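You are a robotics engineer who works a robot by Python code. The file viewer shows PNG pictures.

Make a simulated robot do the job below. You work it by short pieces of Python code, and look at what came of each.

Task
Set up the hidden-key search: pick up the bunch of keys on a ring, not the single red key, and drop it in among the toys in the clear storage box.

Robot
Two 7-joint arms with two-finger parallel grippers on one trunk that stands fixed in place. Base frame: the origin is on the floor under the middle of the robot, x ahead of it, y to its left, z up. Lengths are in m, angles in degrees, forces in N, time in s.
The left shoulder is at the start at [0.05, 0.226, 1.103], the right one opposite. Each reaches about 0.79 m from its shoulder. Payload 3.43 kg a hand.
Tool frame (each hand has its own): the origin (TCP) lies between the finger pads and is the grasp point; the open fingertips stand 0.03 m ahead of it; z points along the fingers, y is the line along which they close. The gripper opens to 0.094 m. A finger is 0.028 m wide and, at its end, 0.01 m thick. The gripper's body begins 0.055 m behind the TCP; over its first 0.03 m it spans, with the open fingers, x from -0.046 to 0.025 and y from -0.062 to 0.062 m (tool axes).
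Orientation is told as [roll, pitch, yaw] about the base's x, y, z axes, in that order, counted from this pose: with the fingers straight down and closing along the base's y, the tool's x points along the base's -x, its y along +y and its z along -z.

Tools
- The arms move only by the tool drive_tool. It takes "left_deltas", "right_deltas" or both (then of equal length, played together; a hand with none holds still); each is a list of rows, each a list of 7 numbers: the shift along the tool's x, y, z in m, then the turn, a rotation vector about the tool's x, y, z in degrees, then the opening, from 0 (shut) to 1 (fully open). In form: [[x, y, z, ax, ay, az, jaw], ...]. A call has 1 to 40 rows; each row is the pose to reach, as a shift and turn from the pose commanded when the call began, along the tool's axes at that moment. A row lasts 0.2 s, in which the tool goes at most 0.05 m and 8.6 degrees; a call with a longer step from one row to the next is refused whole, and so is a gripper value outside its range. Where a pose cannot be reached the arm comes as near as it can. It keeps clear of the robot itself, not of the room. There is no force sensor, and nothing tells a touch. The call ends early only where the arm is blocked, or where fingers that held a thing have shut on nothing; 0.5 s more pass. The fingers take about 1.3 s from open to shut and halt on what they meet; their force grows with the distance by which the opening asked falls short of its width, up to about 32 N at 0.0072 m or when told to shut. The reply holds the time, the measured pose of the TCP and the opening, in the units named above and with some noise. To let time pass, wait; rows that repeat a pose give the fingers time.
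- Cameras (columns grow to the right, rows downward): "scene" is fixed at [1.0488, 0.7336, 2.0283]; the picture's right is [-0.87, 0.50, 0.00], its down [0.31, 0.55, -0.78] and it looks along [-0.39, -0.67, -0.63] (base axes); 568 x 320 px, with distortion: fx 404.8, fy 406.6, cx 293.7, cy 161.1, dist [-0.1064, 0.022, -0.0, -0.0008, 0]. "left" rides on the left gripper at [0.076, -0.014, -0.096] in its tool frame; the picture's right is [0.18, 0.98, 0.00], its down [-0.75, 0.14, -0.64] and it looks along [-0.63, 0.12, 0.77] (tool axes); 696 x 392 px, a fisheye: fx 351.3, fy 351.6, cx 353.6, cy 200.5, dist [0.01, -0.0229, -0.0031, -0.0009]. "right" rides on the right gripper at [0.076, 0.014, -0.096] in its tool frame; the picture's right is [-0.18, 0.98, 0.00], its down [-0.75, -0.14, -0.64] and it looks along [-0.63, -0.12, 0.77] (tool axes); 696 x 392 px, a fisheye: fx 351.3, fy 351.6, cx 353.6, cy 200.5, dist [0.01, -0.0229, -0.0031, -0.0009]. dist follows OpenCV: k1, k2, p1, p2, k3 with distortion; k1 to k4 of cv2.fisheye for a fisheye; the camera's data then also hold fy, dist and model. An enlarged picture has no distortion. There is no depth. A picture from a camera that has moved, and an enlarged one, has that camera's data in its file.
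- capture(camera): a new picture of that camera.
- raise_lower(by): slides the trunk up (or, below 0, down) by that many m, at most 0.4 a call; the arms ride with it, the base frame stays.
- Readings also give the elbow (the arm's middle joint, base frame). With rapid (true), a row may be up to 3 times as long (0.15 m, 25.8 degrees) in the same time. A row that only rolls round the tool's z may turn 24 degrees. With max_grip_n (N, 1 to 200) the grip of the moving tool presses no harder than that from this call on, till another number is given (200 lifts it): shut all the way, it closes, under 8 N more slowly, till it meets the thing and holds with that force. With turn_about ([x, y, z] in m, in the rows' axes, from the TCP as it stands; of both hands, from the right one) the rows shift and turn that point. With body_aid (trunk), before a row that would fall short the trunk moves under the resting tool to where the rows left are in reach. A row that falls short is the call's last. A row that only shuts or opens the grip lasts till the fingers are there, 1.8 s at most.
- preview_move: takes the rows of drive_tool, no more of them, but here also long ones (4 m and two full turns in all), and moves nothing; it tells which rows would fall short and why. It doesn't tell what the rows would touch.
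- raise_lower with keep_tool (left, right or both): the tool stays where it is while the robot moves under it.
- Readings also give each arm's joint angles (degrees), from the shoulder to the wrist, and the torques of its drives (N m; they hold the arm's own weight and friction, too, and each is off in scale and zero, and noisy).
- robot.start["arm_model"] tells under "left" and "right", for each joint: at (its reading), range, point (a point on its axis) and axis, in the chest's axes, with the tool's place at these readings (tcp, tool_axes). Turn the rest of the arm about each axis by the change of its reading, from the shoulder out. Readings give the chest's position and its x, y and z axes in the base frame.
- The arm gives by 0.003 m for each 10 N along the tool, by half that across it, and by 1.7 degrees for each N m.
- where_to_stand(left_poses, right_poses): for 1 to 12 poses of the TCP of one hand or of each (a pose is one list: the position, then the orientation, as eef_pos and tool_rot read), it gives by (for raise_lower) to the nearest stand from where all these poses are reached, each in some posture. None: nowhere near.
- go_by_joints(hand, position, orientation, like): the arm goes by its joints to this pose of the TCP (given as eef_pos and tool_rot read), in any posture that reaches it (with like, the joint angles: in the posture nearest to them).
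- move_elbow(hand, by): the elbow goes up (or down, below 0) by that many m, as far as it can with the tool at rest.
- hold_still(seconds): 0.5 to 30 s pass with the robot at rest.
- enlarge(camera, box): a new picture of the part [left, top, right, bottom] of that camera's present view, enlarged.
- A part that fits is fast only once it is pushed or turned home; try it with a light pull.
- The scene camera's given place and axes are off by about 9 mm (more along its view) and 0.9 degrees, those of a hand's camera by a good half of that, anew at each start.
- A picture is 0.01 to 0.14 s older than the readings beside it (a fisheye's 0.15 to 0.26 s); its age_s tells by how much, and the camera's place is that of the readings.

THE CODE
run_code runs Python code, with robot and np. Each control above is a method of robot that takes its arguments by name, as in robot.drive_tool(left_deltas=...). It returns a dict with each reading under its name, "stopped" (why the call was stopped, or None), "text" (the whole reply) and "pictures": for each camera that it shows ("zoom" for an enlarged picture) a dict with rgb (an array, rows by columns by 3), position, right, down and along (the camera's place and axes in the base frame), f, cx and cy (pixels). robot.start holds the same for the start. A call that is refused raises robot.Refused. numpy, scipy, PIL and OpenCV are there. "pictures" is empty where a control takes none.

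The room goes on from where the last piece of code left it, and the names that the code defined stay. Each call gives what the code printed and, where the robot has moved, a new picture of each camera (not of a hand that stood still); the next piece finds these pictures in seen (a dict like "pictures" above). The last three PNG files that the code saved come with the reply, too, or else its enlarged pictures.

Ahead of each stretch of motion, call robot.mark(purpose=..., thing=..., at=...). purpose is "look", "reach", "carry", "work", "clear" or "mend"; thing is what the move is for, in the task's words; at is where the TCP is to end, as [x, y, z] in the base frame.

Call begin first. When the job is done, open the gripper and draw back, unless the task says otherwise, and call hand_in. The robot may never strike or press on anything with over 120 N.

Request:
begin()

```text
The code runs in /workdir/runs/start0.
time: 0.0
left_eef_pos: [0.3395, -0.0684, 1.1419]
left_tool_rot: [0.0, -0.1, 0.1]
left_width: 0.0941
left_joint angles: [115.0, 0.7, -74.3, 83.8, -65.7, 107.2, -89.7]
left_joint torques: [11.97, 2.24, 4.93, -1.58, 0.02, -0.01, -0.02]
left_elbow: [0.3257, 0.2094, 1.2375]
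right_eef_pos: [0.231, -0.338, 1.1809]
right_tool_rot: [0.0, 0.0, 0.0]
right_width: 0.094
right_joint angles: [23.7, 120.2, 18.5, 118.1, -41.5, 109.9, -144.4]
right_joint torques: [2.11, 6.77, 3.46, -3.33, 0.05, 0.01, -0.03]
right_elbow: [0.0021, -0.4848, 1.2538]
trunk travel left (down, up): [-0.131, 0.136]
chest position: [-0.0003, -0.0012, 1.1031]
chest axes: [[1.0, 0.0, 0.0], [0.0, 1.0, 0.0], [0.0, 0.0, 1.0]]
at 0 s; pictures: scene, right, left
```

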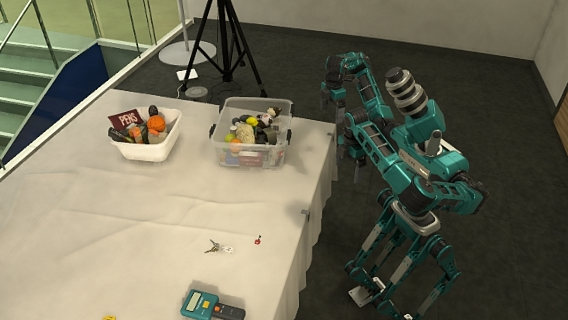

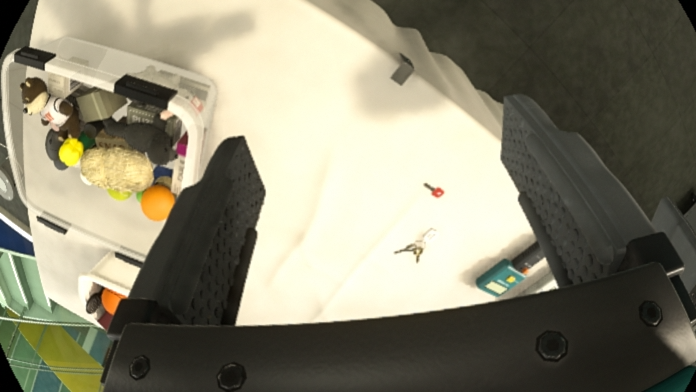

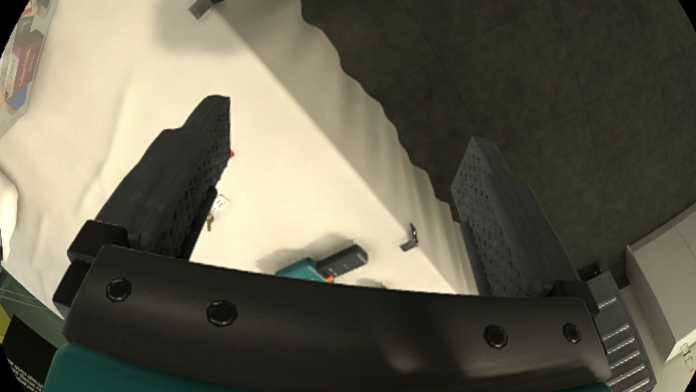

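```python
from PIL import Image
import cv2
S=robot.start
print(S.keys())
for k,p in S['pictures'].items():
    print(k,{a:b for a,b in p.items() if a!='rgb'})
print(S['arm_model'])
z1=robot.enlarge(camera='scene',box=[190,222,280,272])
z2=robot.enlarge(camera='scene',box=[195,85,315,180])
z3=robot.enlarge(camera='right',box=[370,170,470,280])
for z in (z1,z2,z3): print({a:b for a,b in z['pictures']['zoom'].items() if a!='rgb'}, z['pictures']['zoom']['rgb'].shape)
```

```text
dict_keys(['stopped', 'text', 'time', 'left_eef_pos', 'left_tool_rot', 'left_width', 'left_joint angles', 'left_joint torques', 'left_elbow', 'right_eef_pos', 'right_tool_rot', 'right_width', 'right_joint angles', 'right_joint torques', 'right_elbow', 'trunk travel left (down, up)', 'chest position', 'chest axes', 'pictures', 'arm_model'])
scene {'position': array([1.0488, 0.7336, 2.0283]), 'right': array([-0.8678,  0.4969,  0.    ]), 'down': array([ 0.3127,  0.546 , -0.7773]), 'along': array([-0.3862, -0.6745, -0.6292]), 'f': 404.8, 'cx': 293.7, 'cy': 161.1, 'fy': 406.6, 'dist': array([-0.1064,  0.022 , -0.    , -0.0008,  0.    ]), 'model': 'radial', 'age_s': 0.021}
right {'position': array([ 0.1556, -0.3239,  1.2758]), 'right': array([0.1833, 0.983 , 0.0012]), 'down': array([ 0.7543, -0.1415,  0.641 ]), 'along': array([ 0.6303, -0.1166, -0.7675]), 'f': 351.3, 'cx': 353.6, 'cy': 200.5, 'fy': 351.6, 'dist': array([ 0.01  , -0.0229, -0.0031, -0.0009]), 'model': 'fisheye', 'age_s': 0.175}
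left {'position': array([ 0.2622, -0.0812,  1.2378]), 'right': array([-1.849e-01,  9.827e-01,  5.000e-04]), 'down': array([0.7546, 0.1417, 0.6407]), 'along': array([ 0.6295,  0.1189, -0.7678]), 'f': 351.3, 'cx': 353.6, 'cy': 200.5, 'fy': 351.6, 'dist': array([ 0.01  , -0.0229, -0.0031, -0.0009]), 'model': 'fisheye', 'age_s': 0.18}
{'left': {'at': [114.99, 0.72, -74.26, 83.82, -65.71, 107.16, -89.66], 'range': [[-66.0, 170.0], [-23.0, 147.0], [-147.0, 147.0], [2.0, 144.0], [-164.0, 164.0], [-115.0, 115.0], [-172.0, 172.0]], 'point': [[0.05, 0.1612, 0.0], [0.05, 0.2256, 0.0], [0.1326, 0.2268, 0.0385], [0.3233, 0.2102, 0.1334], [0.341, 0.1226, 0.169], [0.3398, -0.0684, 0.228], [0.3398, -0.0684, 0.173]], 'axis': [[0.0, -1.0, 0.0], [-0.4225, 0.0, 0.9063], [-0.9063, -0.0125, -0.4225], [0.4098, -0.2713, -0.8709], [0.0056, 0.9555, -0.295], [1.0, -0.0059, 0.0], [0.0, 0.0, 1.0]], 'slides': [False, False, False, False, False, False, False], 'tcp': [0.3398, -0.0684, 0.038], 'tool_axes': [[-1.0, 0.0, 0.0], [0.0, 1.0, 0.0], [0.0, 0.0, -1.0]]}, 'right': {'at': [23.7, 120.23, 18.5, 118.07, -41.48, 109.92, -144.39], 'range': [[-66.0, 170.0], [-23.0, 147.0], [-147.0, 147.0], [2.0, 144.0], [-164.0, 164.0], [-115.0, 115.0], [-172.0, 172.0]], 'point': [[0.05, -0.1612, 0.0], [0.05, -0.2256, 0.0], [0.0316, -0.3044, 0.042], [0.0037, -0.4849, 0.1527], [0.0791, -0.4471, 0.1989], [0.2319, -0.3377, 0.267], [0.2319, -0.3377, 0.212]], 'axis': [[0.0, -1.0, 0.0], [-0.9156, 0.0, -0.402], [-0.2024, -0.864, 0.461], [-0.62, 0.4775, 0.6226], [0.7642, 0.5475, 0.341], [-0.5824, 0.8129, -0.0001], [0.0003, 0.0001, -1.0]], 'slides': [False, False, False, False, False, False, False], 'tcp': [0.2319, -0.3377, 0.077], 'tool_axes': [[-1.0, -0.0002, -0.0003], [-0.0002, 1.0, 0.0001], [0.0003, 0.0001, -1.0]]}}
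{'position': array([1.0488, 0.7336, 2.0283]), 'right': array([-0.8678,  0.4969,  0.    ]), 'down': array([ 0.3127,  0.546 , -0.7773]), 'along': array([-0.3862, -0.6745, -0.6292]), 'f': 2514.1, 'cx': 653.2, 'cy': -377.3, 'age_s': 0.021} (319, 568, 3)
{'position': array([1.0488, 0.7336, 2.0283]), 'right': array([-0.8678,  0.4969,  0.    ]), 'down': array([ 0.3127,  0.546 , -0.7773]), 'along': array([-0.3862, -0.6745, -0.6292]), 'f': 1354.3, 'cx': 414.8, 'cy': 255.7, 'age_s': 0.021} (319, 568, 3)
{'position': array([ 0.1556, -0.3239,  1.2758]), 'right': array([0.1833, 0.983 , 0.0012]), 'down': array([ 0.7543, -0.1415,  0.641 ]), 'along': array([ 0.6303, -0.1166, -0.7675]), 'f': 2116.6, 'cx': -72.0, 'cy': 190.9, 'age_s': 0.175} (696, 696, 3)
at 0 s; pictures: 002_zoom.png, 003_zoom.png, 004_zoom.png
```

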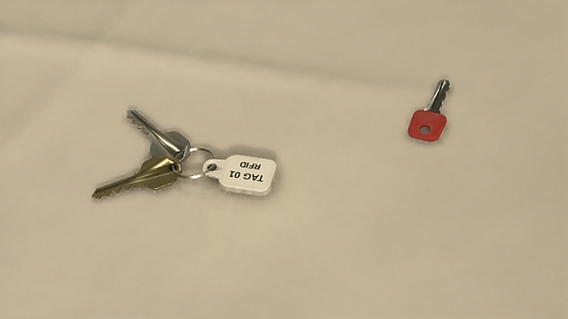

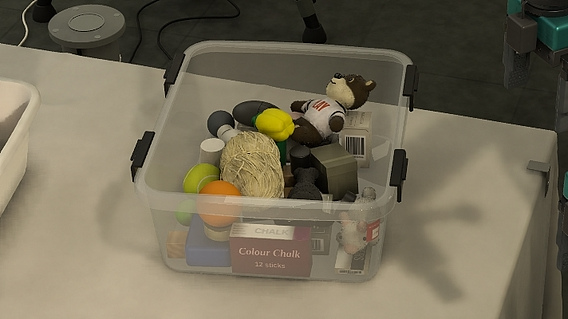

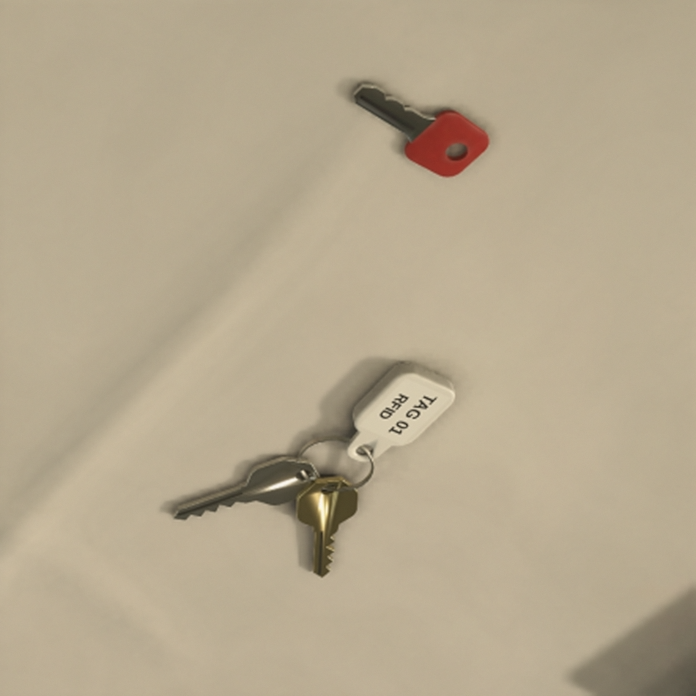

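```python
def ray(p,u,v):
    m=p.get('model')
    K=np.array([[p['f'],0,p['cx']],[0,p.get('fy',p['f']),p['cy']],[0,0,1.]])
    pt=np.array([[[u,v]]],float)
    if m=='fisheye': n=cv2.fisheye.undistortPoints(pt,K,np.array(p['dist'],float))[0,0]
    elif m=='radial': n=cv2.undistortPoints(pt,K,np.array(p['dist'],float))[0,0]
    else: n=np.array([(u-p['cx'])/p['f'],(v-p['cy'])/p['f']])
    d=n[0]*np.array(p['right'])+n[1]*np.array(p['down'])+np.array(p['along'])
    return np.array(p['position'],float),d/np.linalg.norm(d)
def tri(*rs):
    A=np.zeros((3,3));b=np.zeros(3)
    for o,d in rs:
        M=np.eye(3)-np.outer(d,d);A+=M;b+=M@o
    x=np.linalg.solve(A,b)
    return x,[float(np.linalg.norm(np.cross(x-o,d))) for o,d in rs]
def onz(r,z):
    o,d=r;return o+d*(z-o[2])/d[2]
def proj(p,X):
    d=np.array(X,float)-p['position'];c=np.array([d@p['right'],d@p['down'],d@p['along']])
    m=p.get('model')
    K=np.array([[p['f'],0,p['cx']],[0,p.get('fy',p['f']),p['cy']],[0,0,1.]])
    if m=='fisheye': return cv2.fisheye.projectPoints(c.reshape(1,1,3),np.zeros(3),np.zeros(3),K,np.array(p['dist'],float))[0].ravel()
    if m=='radial': return cv2.projectPoints(c.reshape(1,1,3),np.zeros(3),np.zeros(3),K,np.array(p['dist'],float))[0].ravel()
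    return np.array([p['f']*c[0]/c[2]+p['cx'],p['f']*c[1]/c[2]+p['cy']])
np.set_printoptions(precision=4,suppress=True)
Z1,Z2,Z3=[z['pictures']['zoom'] for z in (z1,z2,z3)]
for n,a,b in [('red hole',(424,130),(456,151)),('red tip',(445,82),(357,91)),('silver tip',(128,113),(174,516)),('gold tip',(94,195),(321,575)),('tag hole',(212,167),(364,450)),('tag c',(248,172),(404,404))]:
    print(n,*tri(ray(Z1,*a),ray(Z3,*b)))
z4=robot.enlarge(camera='right',box=[0,30,230,260])
z5=robot.enlarge(camera='left',box=[175,135,275,245])
z6=robot.enlarge(camera='scene',box=[200,235,240,260])
Z4,Z5,Z6=[z['pictures']['zoom'] for z in (z4,z5,z6)]
```

```text
red hole [ 0.6364 -0.2475  0.7338] [0.02266964791265256, 0.02266964791265264]
red tip [ 0.6062 -0.2783  0.7322] [0.022630275429417222, 0.022630275429417028]
silver tip [ 0.8025 -0.3586  0.7308] [0.020487651066749324, 0.020487651066749414]
gold tip [ 0.8452 -0.3043  0.7336] [0.02025048027097659, 0.02025048027097668]
tag hole [ 0.7714 -0.2845  0.7376] [0.0210545685662346, 0.021054568566234666]
tag c [ 0.7517 -0.2694  0.7364] [0.022238237244157782, 0.022238237244157587]
at 0 s; pictures: 005_zoom.png, 006_zoom.png, 007_zoom.png
```

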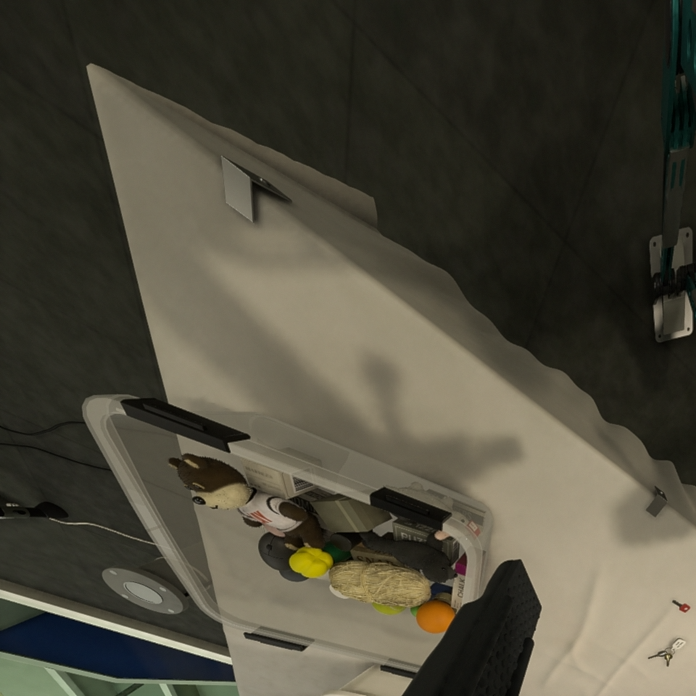

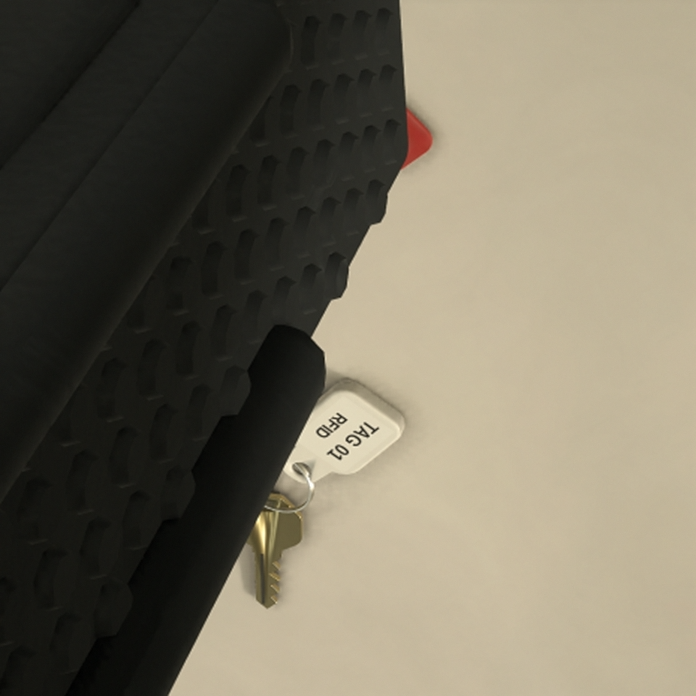

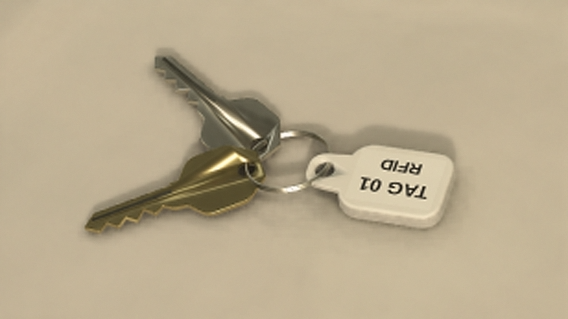

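```python
for n,a,b,c in [('gold tip',(87,226),(321,575),(268,607)),('tag hole',(324,170),(364,450),(301,469)),('tag c',(396,181),(404,404),(348,427))]:
    print(n,'LR',*tri(ray(Z5,*c),ray(Z3,*b)),'SL',*tri(ray(Z6,*a),ray(Z5,*c)),'SR',*tri(ray(Z6,*a),ray(Z3,*b)))
for k in ['scene','right','left']:
    im=S['pictures'][k]['rgb']
    Image.fromarray(im).resize((im.shape[1]*2,im.shape[0]*2),Image.LANCZOS).save(f'{k}2x.png')
```

```text
gold tip LR [ 0.8164 -0.2905  0.7378] [0.0008769695036937635, 0.0008769695036937966] SL [ 0.8488 -0.3149  0.7219] [0.017868817738349387, 0.017868817738349467] SR [ 0.8456 -0.3044  0.7334] [0.020414763504467907, 0.020414763504467658]
tag hole LR [ 0.7398 -0.271   0.7455] [0.0007947780201910448, 0.0007947780201908581] SL [ 0.7744 -0.2967  0.724 ] [0.01791241576431153, 0.017912415764311355] SR [ 0.7716 -0.2846  0.7374] [0.021123407136860315, 0.021123407136860305]
tag c LR [ 0.7204 -0.2555  0.7437] [0.0008821016137599853, 0.0008821016137597698] SL [ 0.7548 -0.2814  0.7219] [0.01915589564802677, 0.01915589564802682] SR [ 0.7521 -0.2693  0.736 ] [0.022224188771835896, 0.02222418877183597]
at 0 s; pictures: scene2x.png, right2x.png, left2x.png
```

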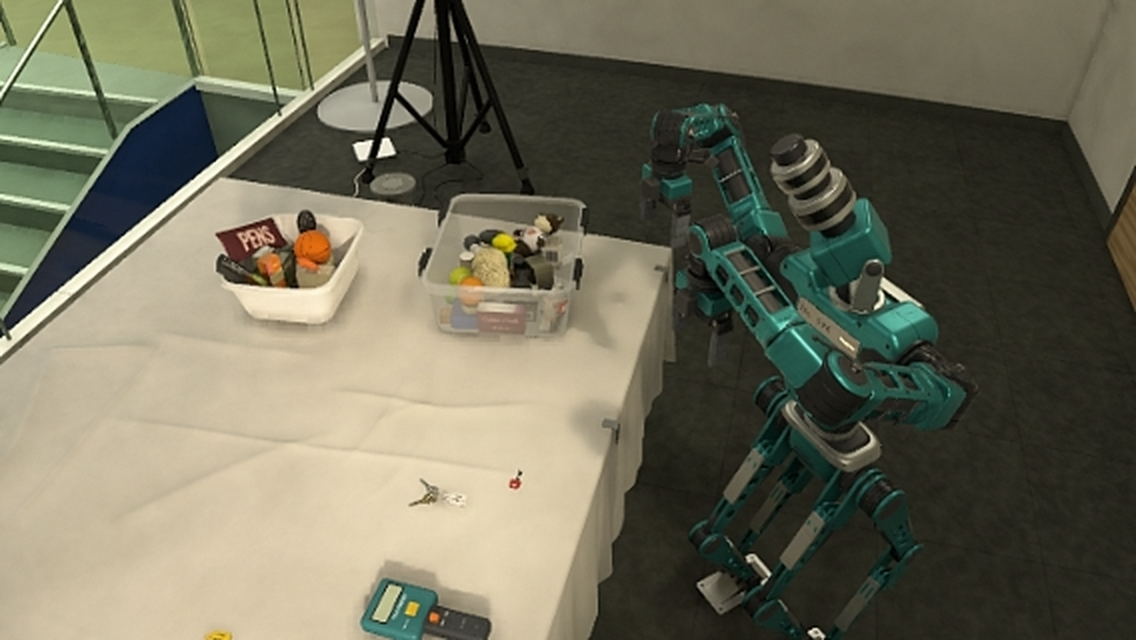

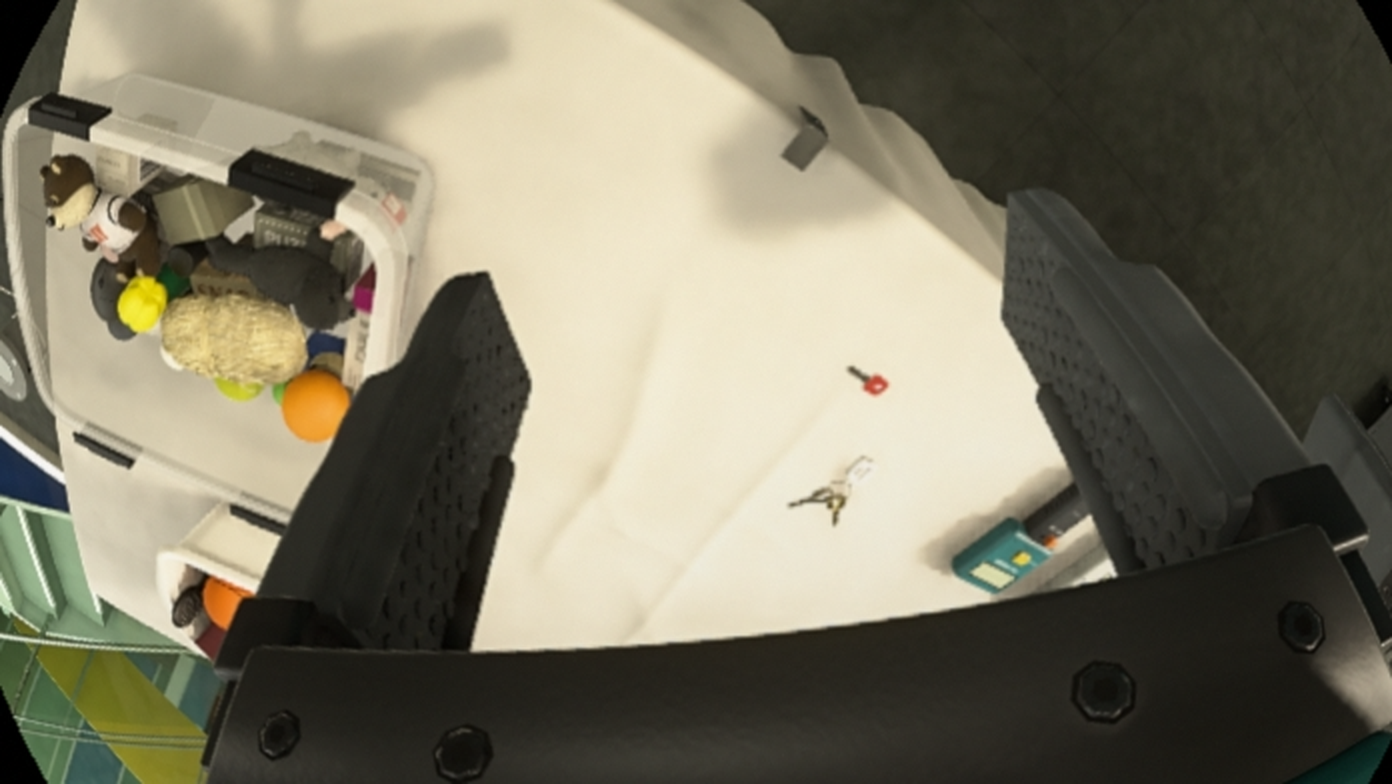

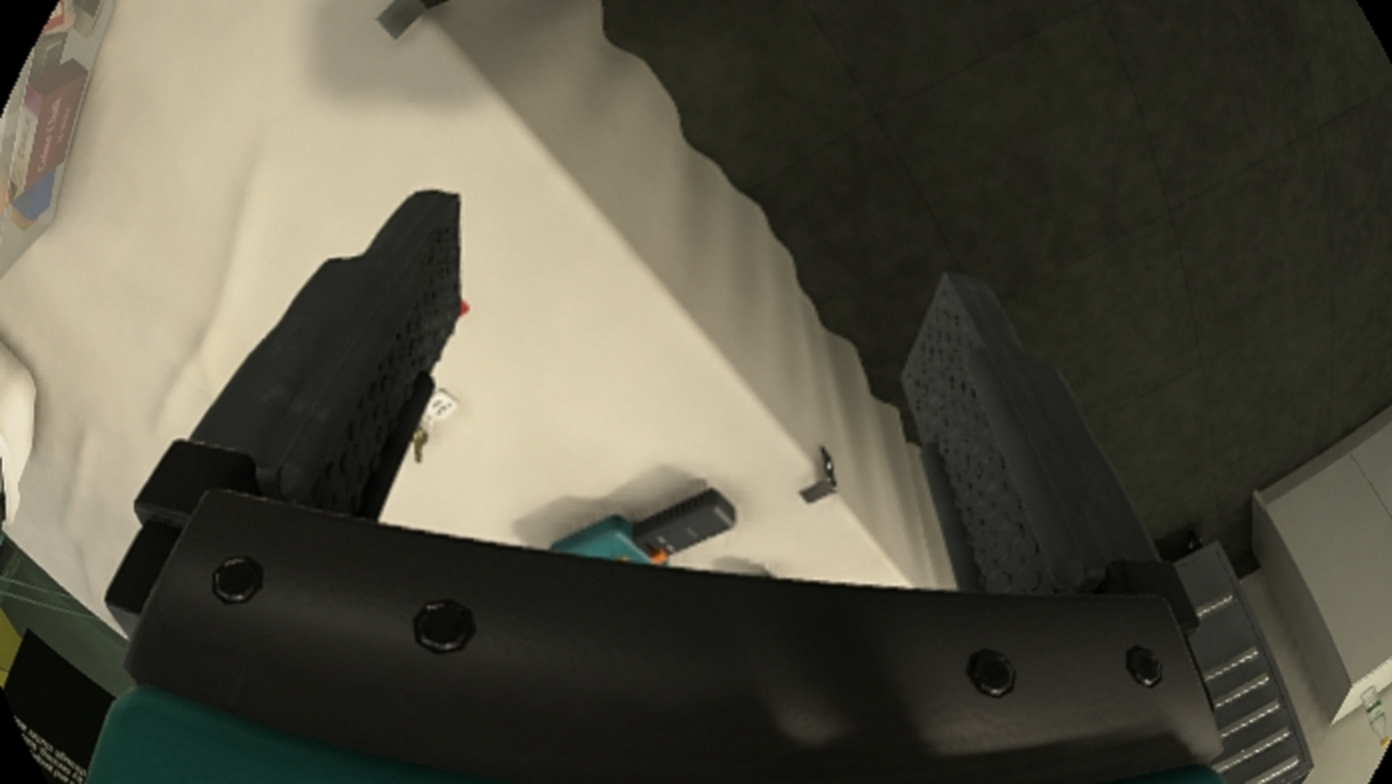

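```python
ZA=robot.enlarge(camera='right',box=[10,40,130,180])['pictures']['zoom']
ZB=robot.enlarge(camera='right',box=[90,60,230,240])['pictures']['zoom']
ZC=robot.enlarge(camera='scene',box=[205,92,297,144])['pictures']['zoom']
def save(p,name,s=1):
    im=p['rgb'];Image.fromarray(im).resize((int(im.shape[1]*s),int(im.shape[0]*s)),Image.LANCZOS).save(name)
save(ZA,'a.png',1.5);save(ZB,'b.png',1.5);save(ZC,'c.png',2)
```

```text
at 0 s; pictures: a.png, b.png, c.png
```

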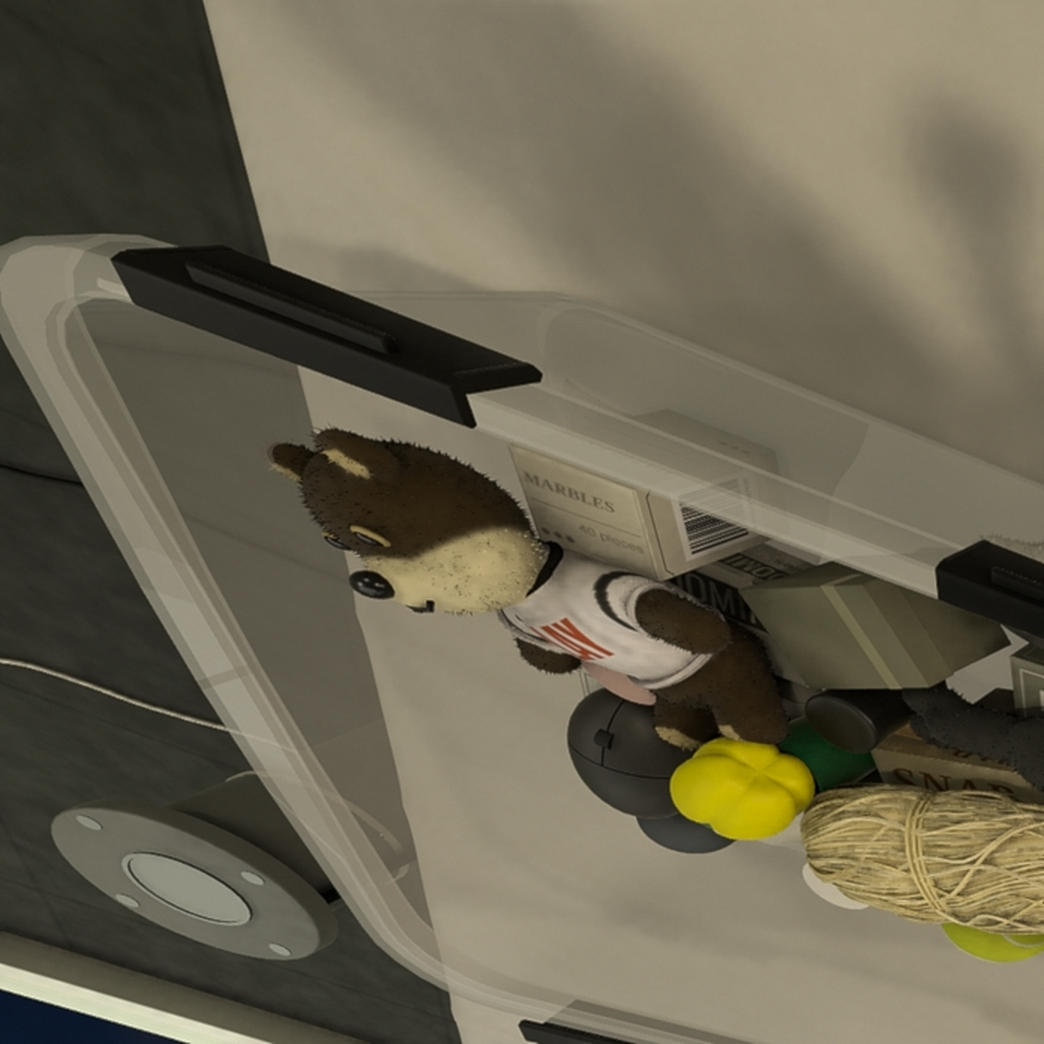

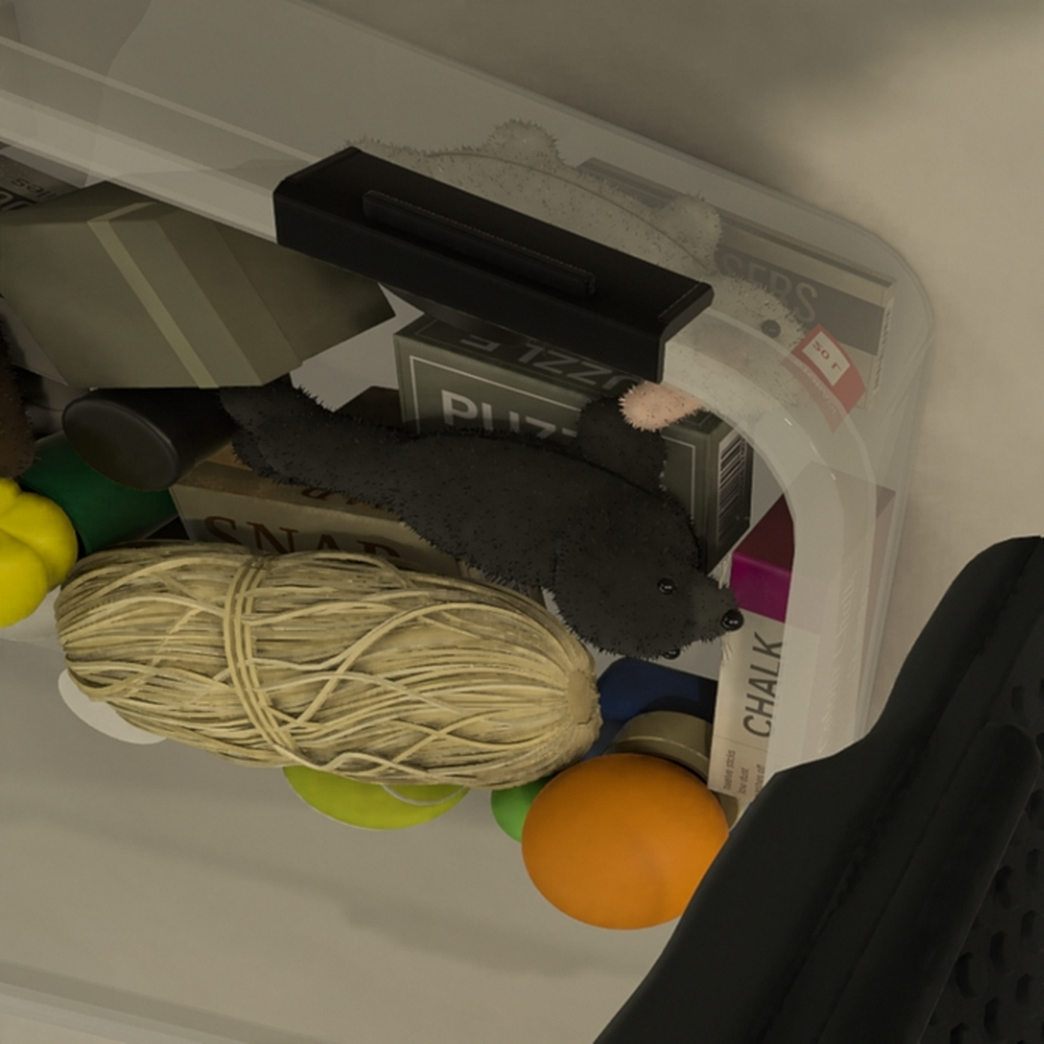

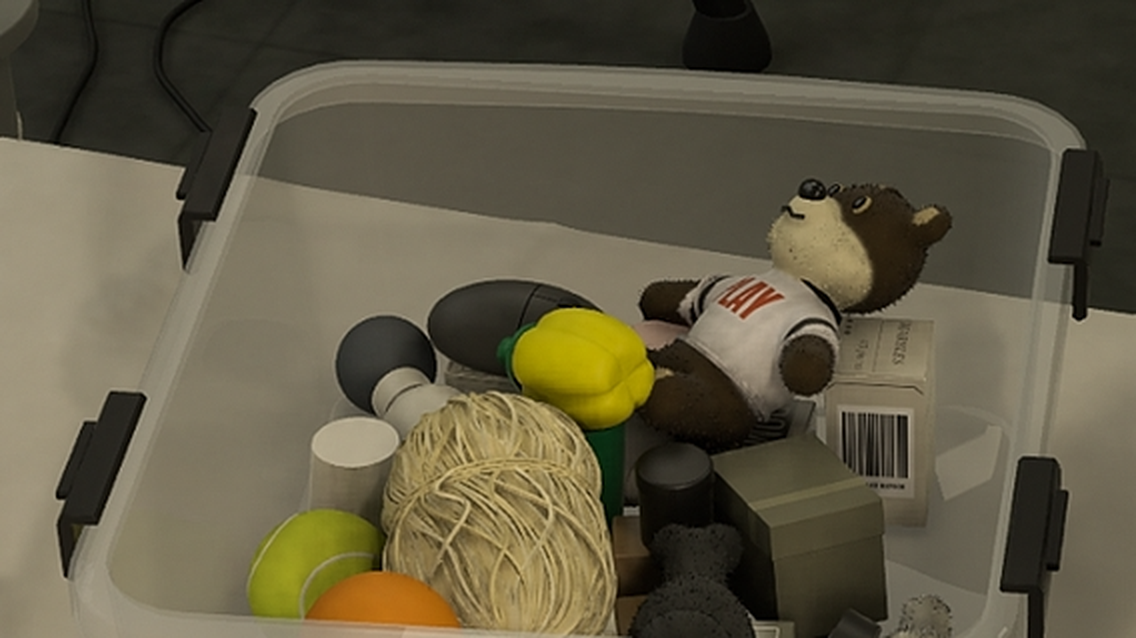

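```python
ZD=robot.enlarge(camera='right',box=[380,45,425,90])['pictures']['zoom']
ZE=robot.enlarge(camera='left',box=[180,0,225,40])['pictures']['zoom']
ZF=robot.enlarge(camera='scene',box=[290,203,320,223])['pictures']['zoom']
ZG=robot.enlarge(camera='right',box=[465,230,550,305])['pictures']['zoom']
ZH=robot.enlarge(camera='left',box=[270,225,375,290])['pictures']['zoom']
ZI=robot.enlarge(camera='scene',box=[175,280,250,320])['pictures']['zoom']
def cat(ps,name):
    H=max(p['rgb'].shape[0] for p in ps)
    Image.fromarray(np.hstack([np.pad(p['rgb'],((0,H-p['rgb'].shape[0]),(0,0),(0,0))) for p in ps])).save(name)
cat([ZD,ZE,ZF],'a.png');cat([ZG,ZH,ZI],'b.png')
ZJ=robot.enlarge(camera='scene',box=[205,120,297,172])['pictures']['zoom'];save(ZJ,'c.png',2)
print([p['rgb'].shape for p in (ZD,ZE,ZF,ZG,ZH,ZI)])
```

```text
[(696, 696, 3), (696, 696, 3), (319, 568, 3), (696, 696, 3), (696, 696, 3), (319, 568, 3)]
at 0 s; pictures: a.png, b.png, c.png
```

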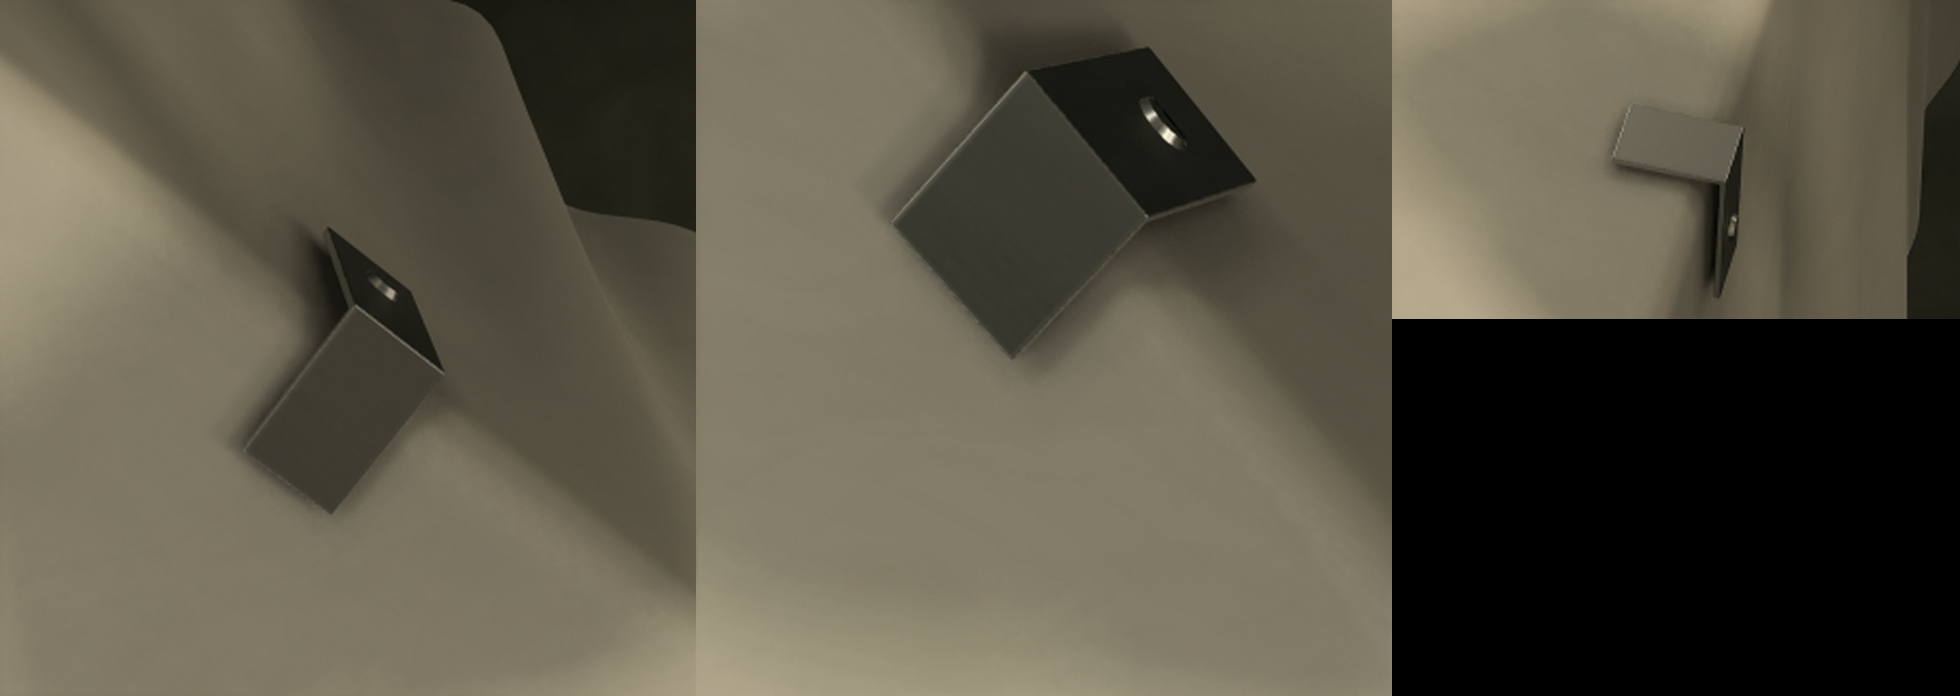

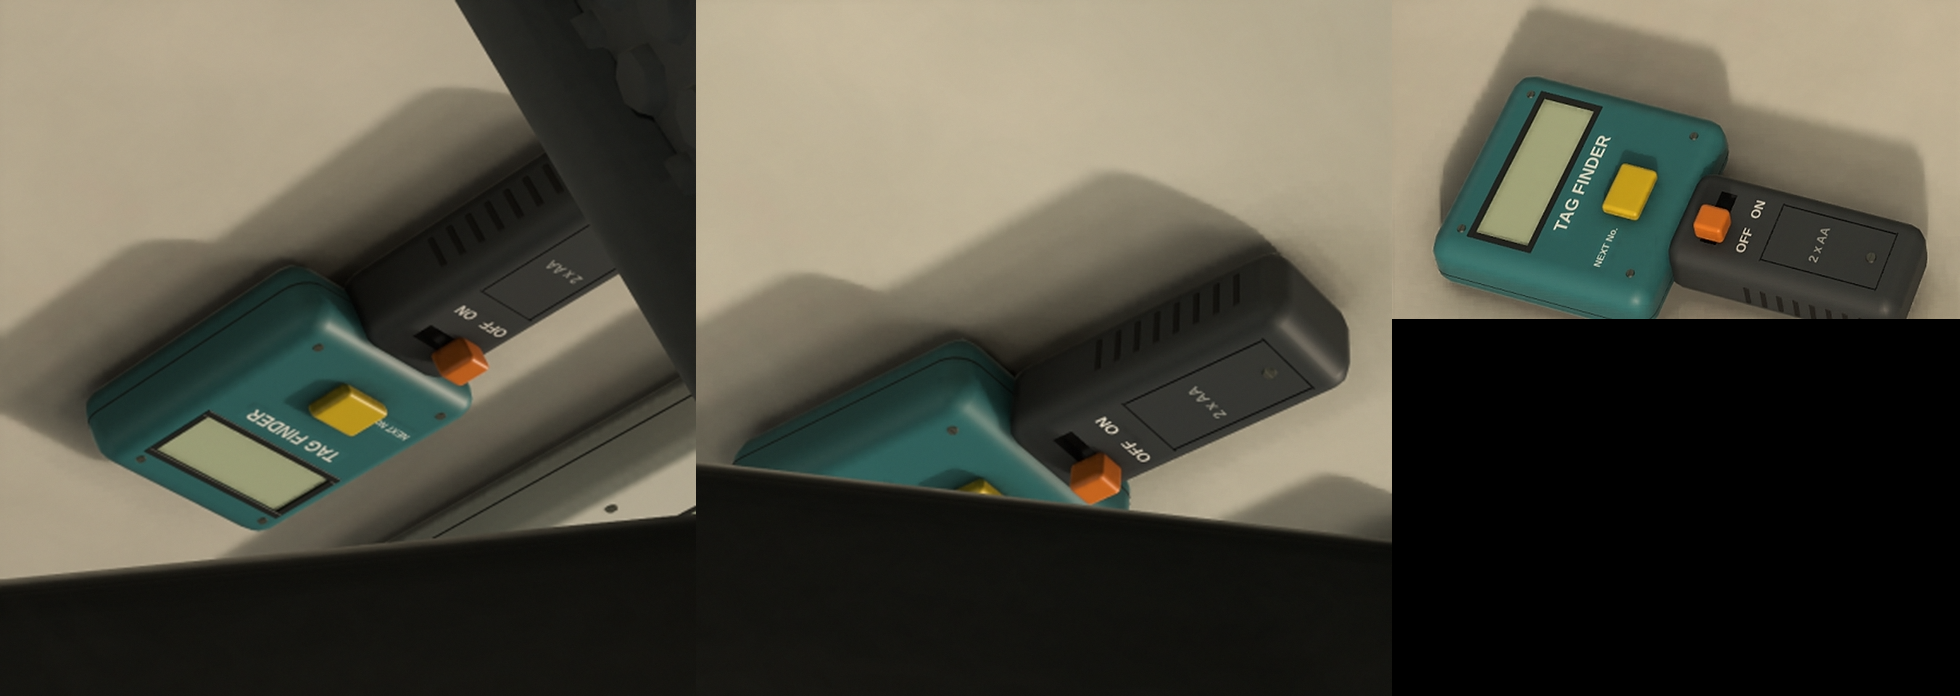

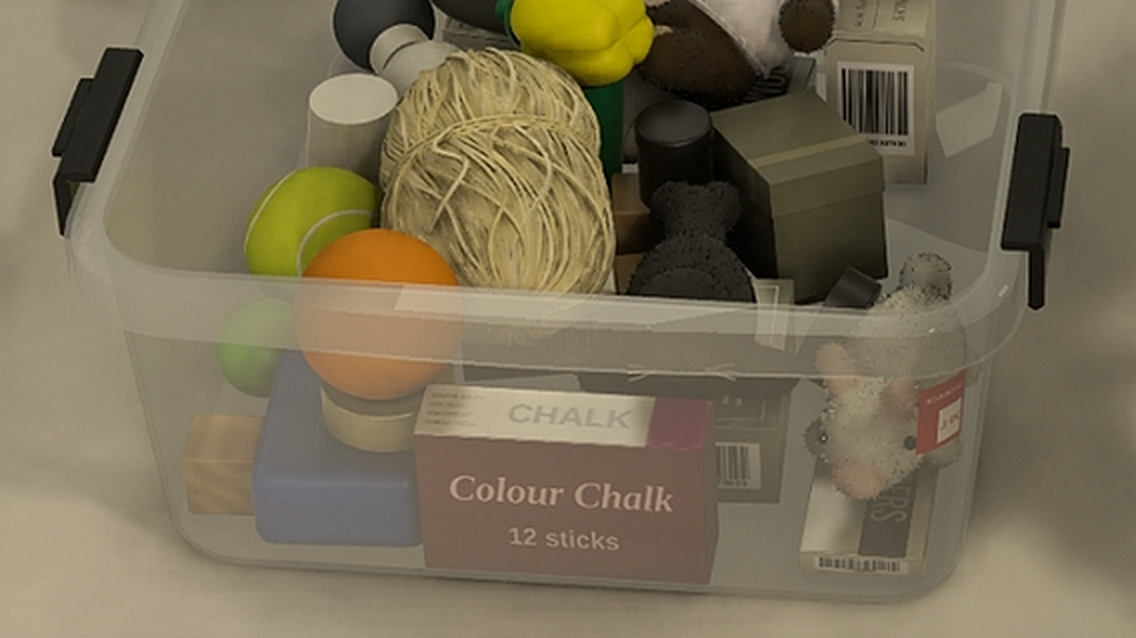

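```python
from scipy.optimize import least_squares
from scipy.spatial.transform import Rotation as Rot
OBS=[]
def ob(n,cam,p,u,v,s=1,sig=1.5): OBS.append((n,cam,p,u/s,v/s,sig))
for n,r,l,s in [('c_if',(245,450),(196,222),(239,105)),('c_of',(356,306),(332,72),(351,127)),('c_on',(444,373),(452,216),(333,180)),('c_in',(331,514),(316,358),(221,157)),('c_bf',(328,228),(453,47),None),('c_bn',None,(560,180),(327,297))]:
    if r: ob(n,'right',ZD,*r,sig=2.5)
    if l: ob(n,'left',ZE,*l,sig=2.5)
    if s: ob(n,'scene',ZF,*s,sig=2.5)
for n,r,l,s in [('s1',(318,347),(256,429),(302,135)),('s2',(141,459),None,(139,94)),('s3',(262,520),None,(70,229)),('s4',(440,415),None,(238,273)),('sb',None,(574,373),(479,257))]:
    if r: ob(n,'right',ZG,*r)
    if l: ob(n,'left',ZH,*l)
    if s: ob(n,'scene',ZI,*s)
ob('nose','right',ZA,371,585,1.5);ob('nose','scene',ZC,811,189,2)
ob('orange','right',ZB,626,841,1.5,3);ob('orange','scene',ZJ,378,314,2,3)
ob('cyl','right',ZB,120,443,1.5,3);ob('cyl','scene',ZJ,674,122,2,3)
ob('l1a','right',ZB,278,243,1.5,3);ob('l1a','scene',ZJ,1020,113,2,3)
ob('l1b','right',ZB,660,383,1.5,3);ob('l1b','scene',ZJ,1002,243,2,3)
ob('l2a','right',ZA,132,303,1.5,3);ob('l2a','scene',ZC,1064,150,2,3)
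ob('l2b','right',ZA,472,427,1.5,3);ob('l2b','scene',ZC,1049,258,2,3)
ob('redhole','scene',Z1,424,130);ob('redhole','right',Z3,456,151)
ob('silvertip','scene',Z6,157,61,1,3);ob('silvertip','right',Z3,174,516)
ob('goldtip','scene',Z6,87,226,1,3);ob('goldtip','right',Z3,321,575);ob('goldtip','left',Z5,268,607)
ob('taghole','scene',Z6,324,170,1,3);ob('taghole','right',Z3,364,450);ob('taghole','left',Z5,301,469)
CAMS=['scene','right','left']
def corr(p,x):
    A=np.array([p['right'],p['down'],p['along']]).T
    q=dict(p);B=A@Rot.from_rotvec(x[:3]).as_matrix()
    q['position']=p['position']+A@x[3:6];q['right'],q['down'],q['along']=B.T
    return q
def BA(verbose=True):
    names=sorted({o[0] for o in OBS if sum(1 for q in OBS if q[0]==o[0])>1})
    obs=[o for o in OBS if o[0] in names]
    X0=np.array([tri(*[ray(o[2],o[3],o[4]) for o in obs if o[0]==n])[0] for n in names])
    sg=np.array([[np.radians(.7)]*3+[.007,.007,.012],[np.radians(.4)]*3+[.004]*3,[np.radians(.4)]*3+[.004]*3]).ravel()
    def f(x):
        C=x[:18].reshape(3,6);X=x[18:].reshape(-1,3);r=[x[:18]/sg]
        for n,c,p,u,v,s in obs:
            r.append((proj(corr(p,C[CAMS.index(c)]),X[names.index(n)])-[u,v])/s)
        return np.concatenate(r)
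    R=least_squares(f,np.r_[np.zeros(18),X0.ravel()],x_scale=0.01)
    cov=np.linalg.inv(R.jac.T@R.jac);sd=np.sqrt(np.diag(cov))
    C=R.x[:18].reshape(3,6);X=R.x[18:].reshape(-1,3)
    if verbose:
        print('cost',R.cost,len(R.fun)-len(R.x))
        for c,x in zip(CAMS,C): print(c,np.degrees(x[:3]),x[3:])
        for i,n in enumerate(names): print(n,X[i],sd[18+3*i:21+3*i])
    return dict(zip(CAMS,C)),dict(zip(names,X))
CC,PT=BA()
```

```text
cost 6.948070047189943 36
scene [-0.4255  1.2148 -0.2635] [ 0.0057 -0.0018  0.    ]
right [ 0.0964 -0.19   -0.4306] [-0.0031  0.0014  0.0036]
left [-0.0563 -0.2878  0.3862] [ 0.0032  0.0006 -0.0013]
c_bf [ 0.3351 -0.2827  0.6803] [0.004  0.004  0.0059]
c_bn [ 0.3515 -0.2659  0.6816] [0.004  0.0041 0.0059]
c_if [ 0.3597 -0.3076  0.7332] [0.0038 0.004  0.0054]
c_in [ 0.3761 -0.2912  0.7336] [0.0039 0.0039 0.0054]
c_of [ 0.3348 -0.2825  0.7335] [0.0038 0.0039 0.0054]
c_on [ 0.3513 -0.2661  0.7337] [0.0038 0.0039 0.0054]
cyl [ 0.2934 -0.8468  0.8059] [0.0046 0.008  0.007 ]
goldtip [ 0.8213 -0.2951  0.7319] [0.0058 0.0046 0.0058]
l1a [ 0.2278 -0.665   0.8985] [0.0039 0.0062 0.006 ]
l1b [ 0.277  -0.5933  0.8984] [0.0039 0.0054 0.0056]
l2a [ 0.0948 -0.8574  0.8992] [0.0048 0.0101 0.0075]
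l2b [ 0.145  -0.7835  0.8997] [0.0044 0.0084 0.007 ]
nose [ 0.1851 -0.9225  0.8701] [0.0046 0.0085 0.0062]
orange [ 0.4678 -0.7625  0.824 ] [0.0048 0.0068 0.0062]
redhole [ 0.6156 -0.2386  0.7314] [0.0047 0.0041 0.0054]
s1 [ 0.8669 -0.0706  0.7621] [0.006  0.0046 0.0055]
s2 [ 0.9263 -0.1301  0.7622] [0.0063 0.0047 0.0057]
s3 [ 0.9777 -0.0792  0.7616] [0.0066 0.0048 0.0058]
s4 [ 0.9184 -0.0195  0.7614] [0.0063 0.0048 0.0057]
sb [0.8203 0.0284 0.7621] [0.0058 0.0046 0.0054]
silvertip [ 0.7773 -0.3484  0.7313] [0.0056 0.0046 0.0058]
taghole [ 0.7481 -0.2759  0.7357] [0.0054 0.0044 0.0056]
at 0 s; pictures: none, as the robot has not moved
```

```python
cs=lambda p:corr(p,CC['scene']); cr=lambda p:corr(p,CC['right'])
print('rim')
for uv in [(255/2,110/2),(215/2,218/2),(145/2,394/2),(97/2,522/2),(700/2,75/2)]: print(onz(ray(cs(ZC),*uv),0.899))
print(onz(ray(cs(ZJ),550/2,297/2),0.897))
print('tag')
for uv in [(404,366),(455,394),(406,450),(356,423)]: print(onz(ray(cr(Z3),*uv),0.739))
for uv in [(356,143),(458,156),(441,221),(335,204)]: print(onz(ray(cs(Z6),*uv),0.739))
def ortho(p,c,z,half,res=0.0002):
    n=int(2*half/res);g=(np.arange(n)-n/2)*res
    X=c[0]-g[:,None]+0*g[None,:];Y=c[1]-g[None,:]+0*g[:,None]
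    D=np.stack([X,Y,0*X+z],-1)-p['position']
    a,b,cz=D@p['right'],D@p['down'],D@p['along']
    return cv2.remap(p['rgb'],(p['f']*a/cz+p['cx']).astype('f4'),(p['f']*b/cz+p['cy']).astype('f4'),cv2.INTER_CUBIC)
Image.fromarray(np.hstack([ortho(cr(Z3),(0.76,-0.29),0.737,0.08),ortho(cs(Z6),(0.76,-0.29),0.737,0.08)])).save('a.png')
for pitch in [0,-15,-25,-30,-35,-40,-45]:
    for yaw in [0,-20,-40]:
        r=robot.where_to_stand(right_poses=[[0.728,-0.26,0.76,0,pitch,yaw]])
        print(pitch,yaw,r['text'])
```

```text
rim
[ 0.3885 -1.0573  0.899 ]
[ 0.4381 -0.9839  0.899 ]
[ 0.5142 -0.8748  0.899 ]
[ 0.564  -0.8014  0.899 ]
[ 0.2046 -0.9897  0.899 ]
[ 0.442 -0.649  0.897]
tag
[ 0.704  -0.2601  0.739 ]
[ 0.7212 -0.2427  0.739 ]
[ 0.7474 -0.261   0.739 ]
[ 0.73   -0.2782  0.739 ]
[ 0.736  -0.2782  0.739 ]
[ 0.7099 -0.2573  0.739 ]
[ 0.725  -0.2364  0.739 ]
[ 0.7513 -0.2591  0.739 ]
0 0 by: None
0 -20 by: None
0 -40 by: None
-15 0 by: None
-15 -20 by: None
-15 -40 by: None
-25 0 by: None
-25 -20 by: None
-25 -40 by: None
-30 0 by: None
-30 -20 by: None
-30 -40 by: None
-35 0 by: None
-35 -20 by: None
-35 -40 by: None
-40 0 by: -0.1
-40 -20 by: None
-40 -40 by: None
-45 0 by: -0.1
-45 -20 by: -0.1
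-45 -40 by: None
at 0 s; pictures: scene, a.png
```

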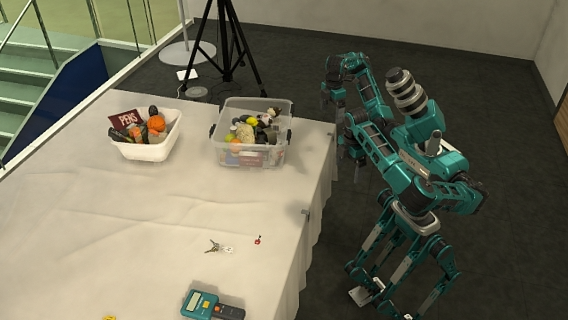

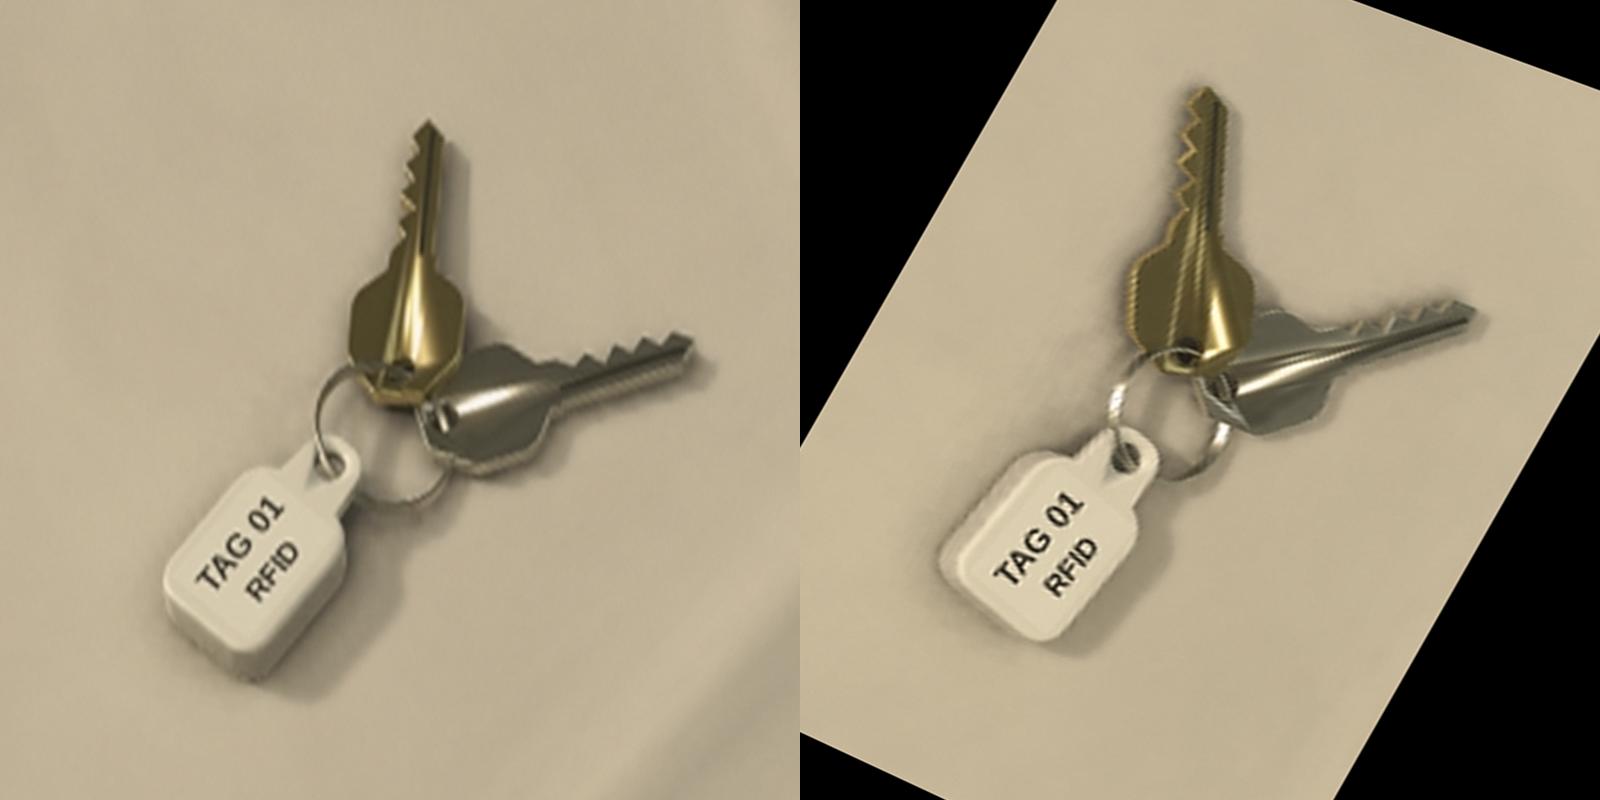

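```python
F1=robot.enlarge(camera='right',box=[190,120,300,250])['pictures']['zoom']
F2=robot.enlarge(camera='right',box=[470,80,580,210])['pictures']['zoom']
cat([F1,F2],'a.png')
R0=np.diag([-1.,1,-1])
def Rt(rpy): return Rot.from_euler('xyz',rpy,degrees=True).as_matrix()@R0
def rpy(R): return Rot.from_matrix(R@R0.T).as_euler('xyz',degrees=True)
tag=np.array([0.728,-0.260,0.738])
for pitch in [-30,-33,-36,-40,-45]:
    for yaw in [-38]:
        R=Rt([0,pitch,yaw]);p=tag-0.03*R[:,2]
        r=robot.where_to_stand(right_poses=[[*p,0,pitch,yaw]])
        print(pitch,yaw,p,R[:,2],r['text'])
```

```text
-30 -38 [ 0.7162 -0.2508  0.764 ] [ 0.394  -0.3078 -0.866 ] by: None
-33 -38 [ 0.7151 -0.2499  0.7632] [ 0.4292 -0.3353 -0.8387] by: None
-36 -38 [ 0.7141 -0.2491  0.7623] [ 0.4632 -0.3619 -0.809 ] by: None
-40 -38 [ 0.7128 -0.2481  0.761 ] [ 0.5065 -0.3957 -0.766 ] by: None
-45 -38 [ 0.7113 -0.2469  0.7592] [ 0.5572 -0.4353 -0.7071] by: None
at 0 s; pictures: scene, a.png
```

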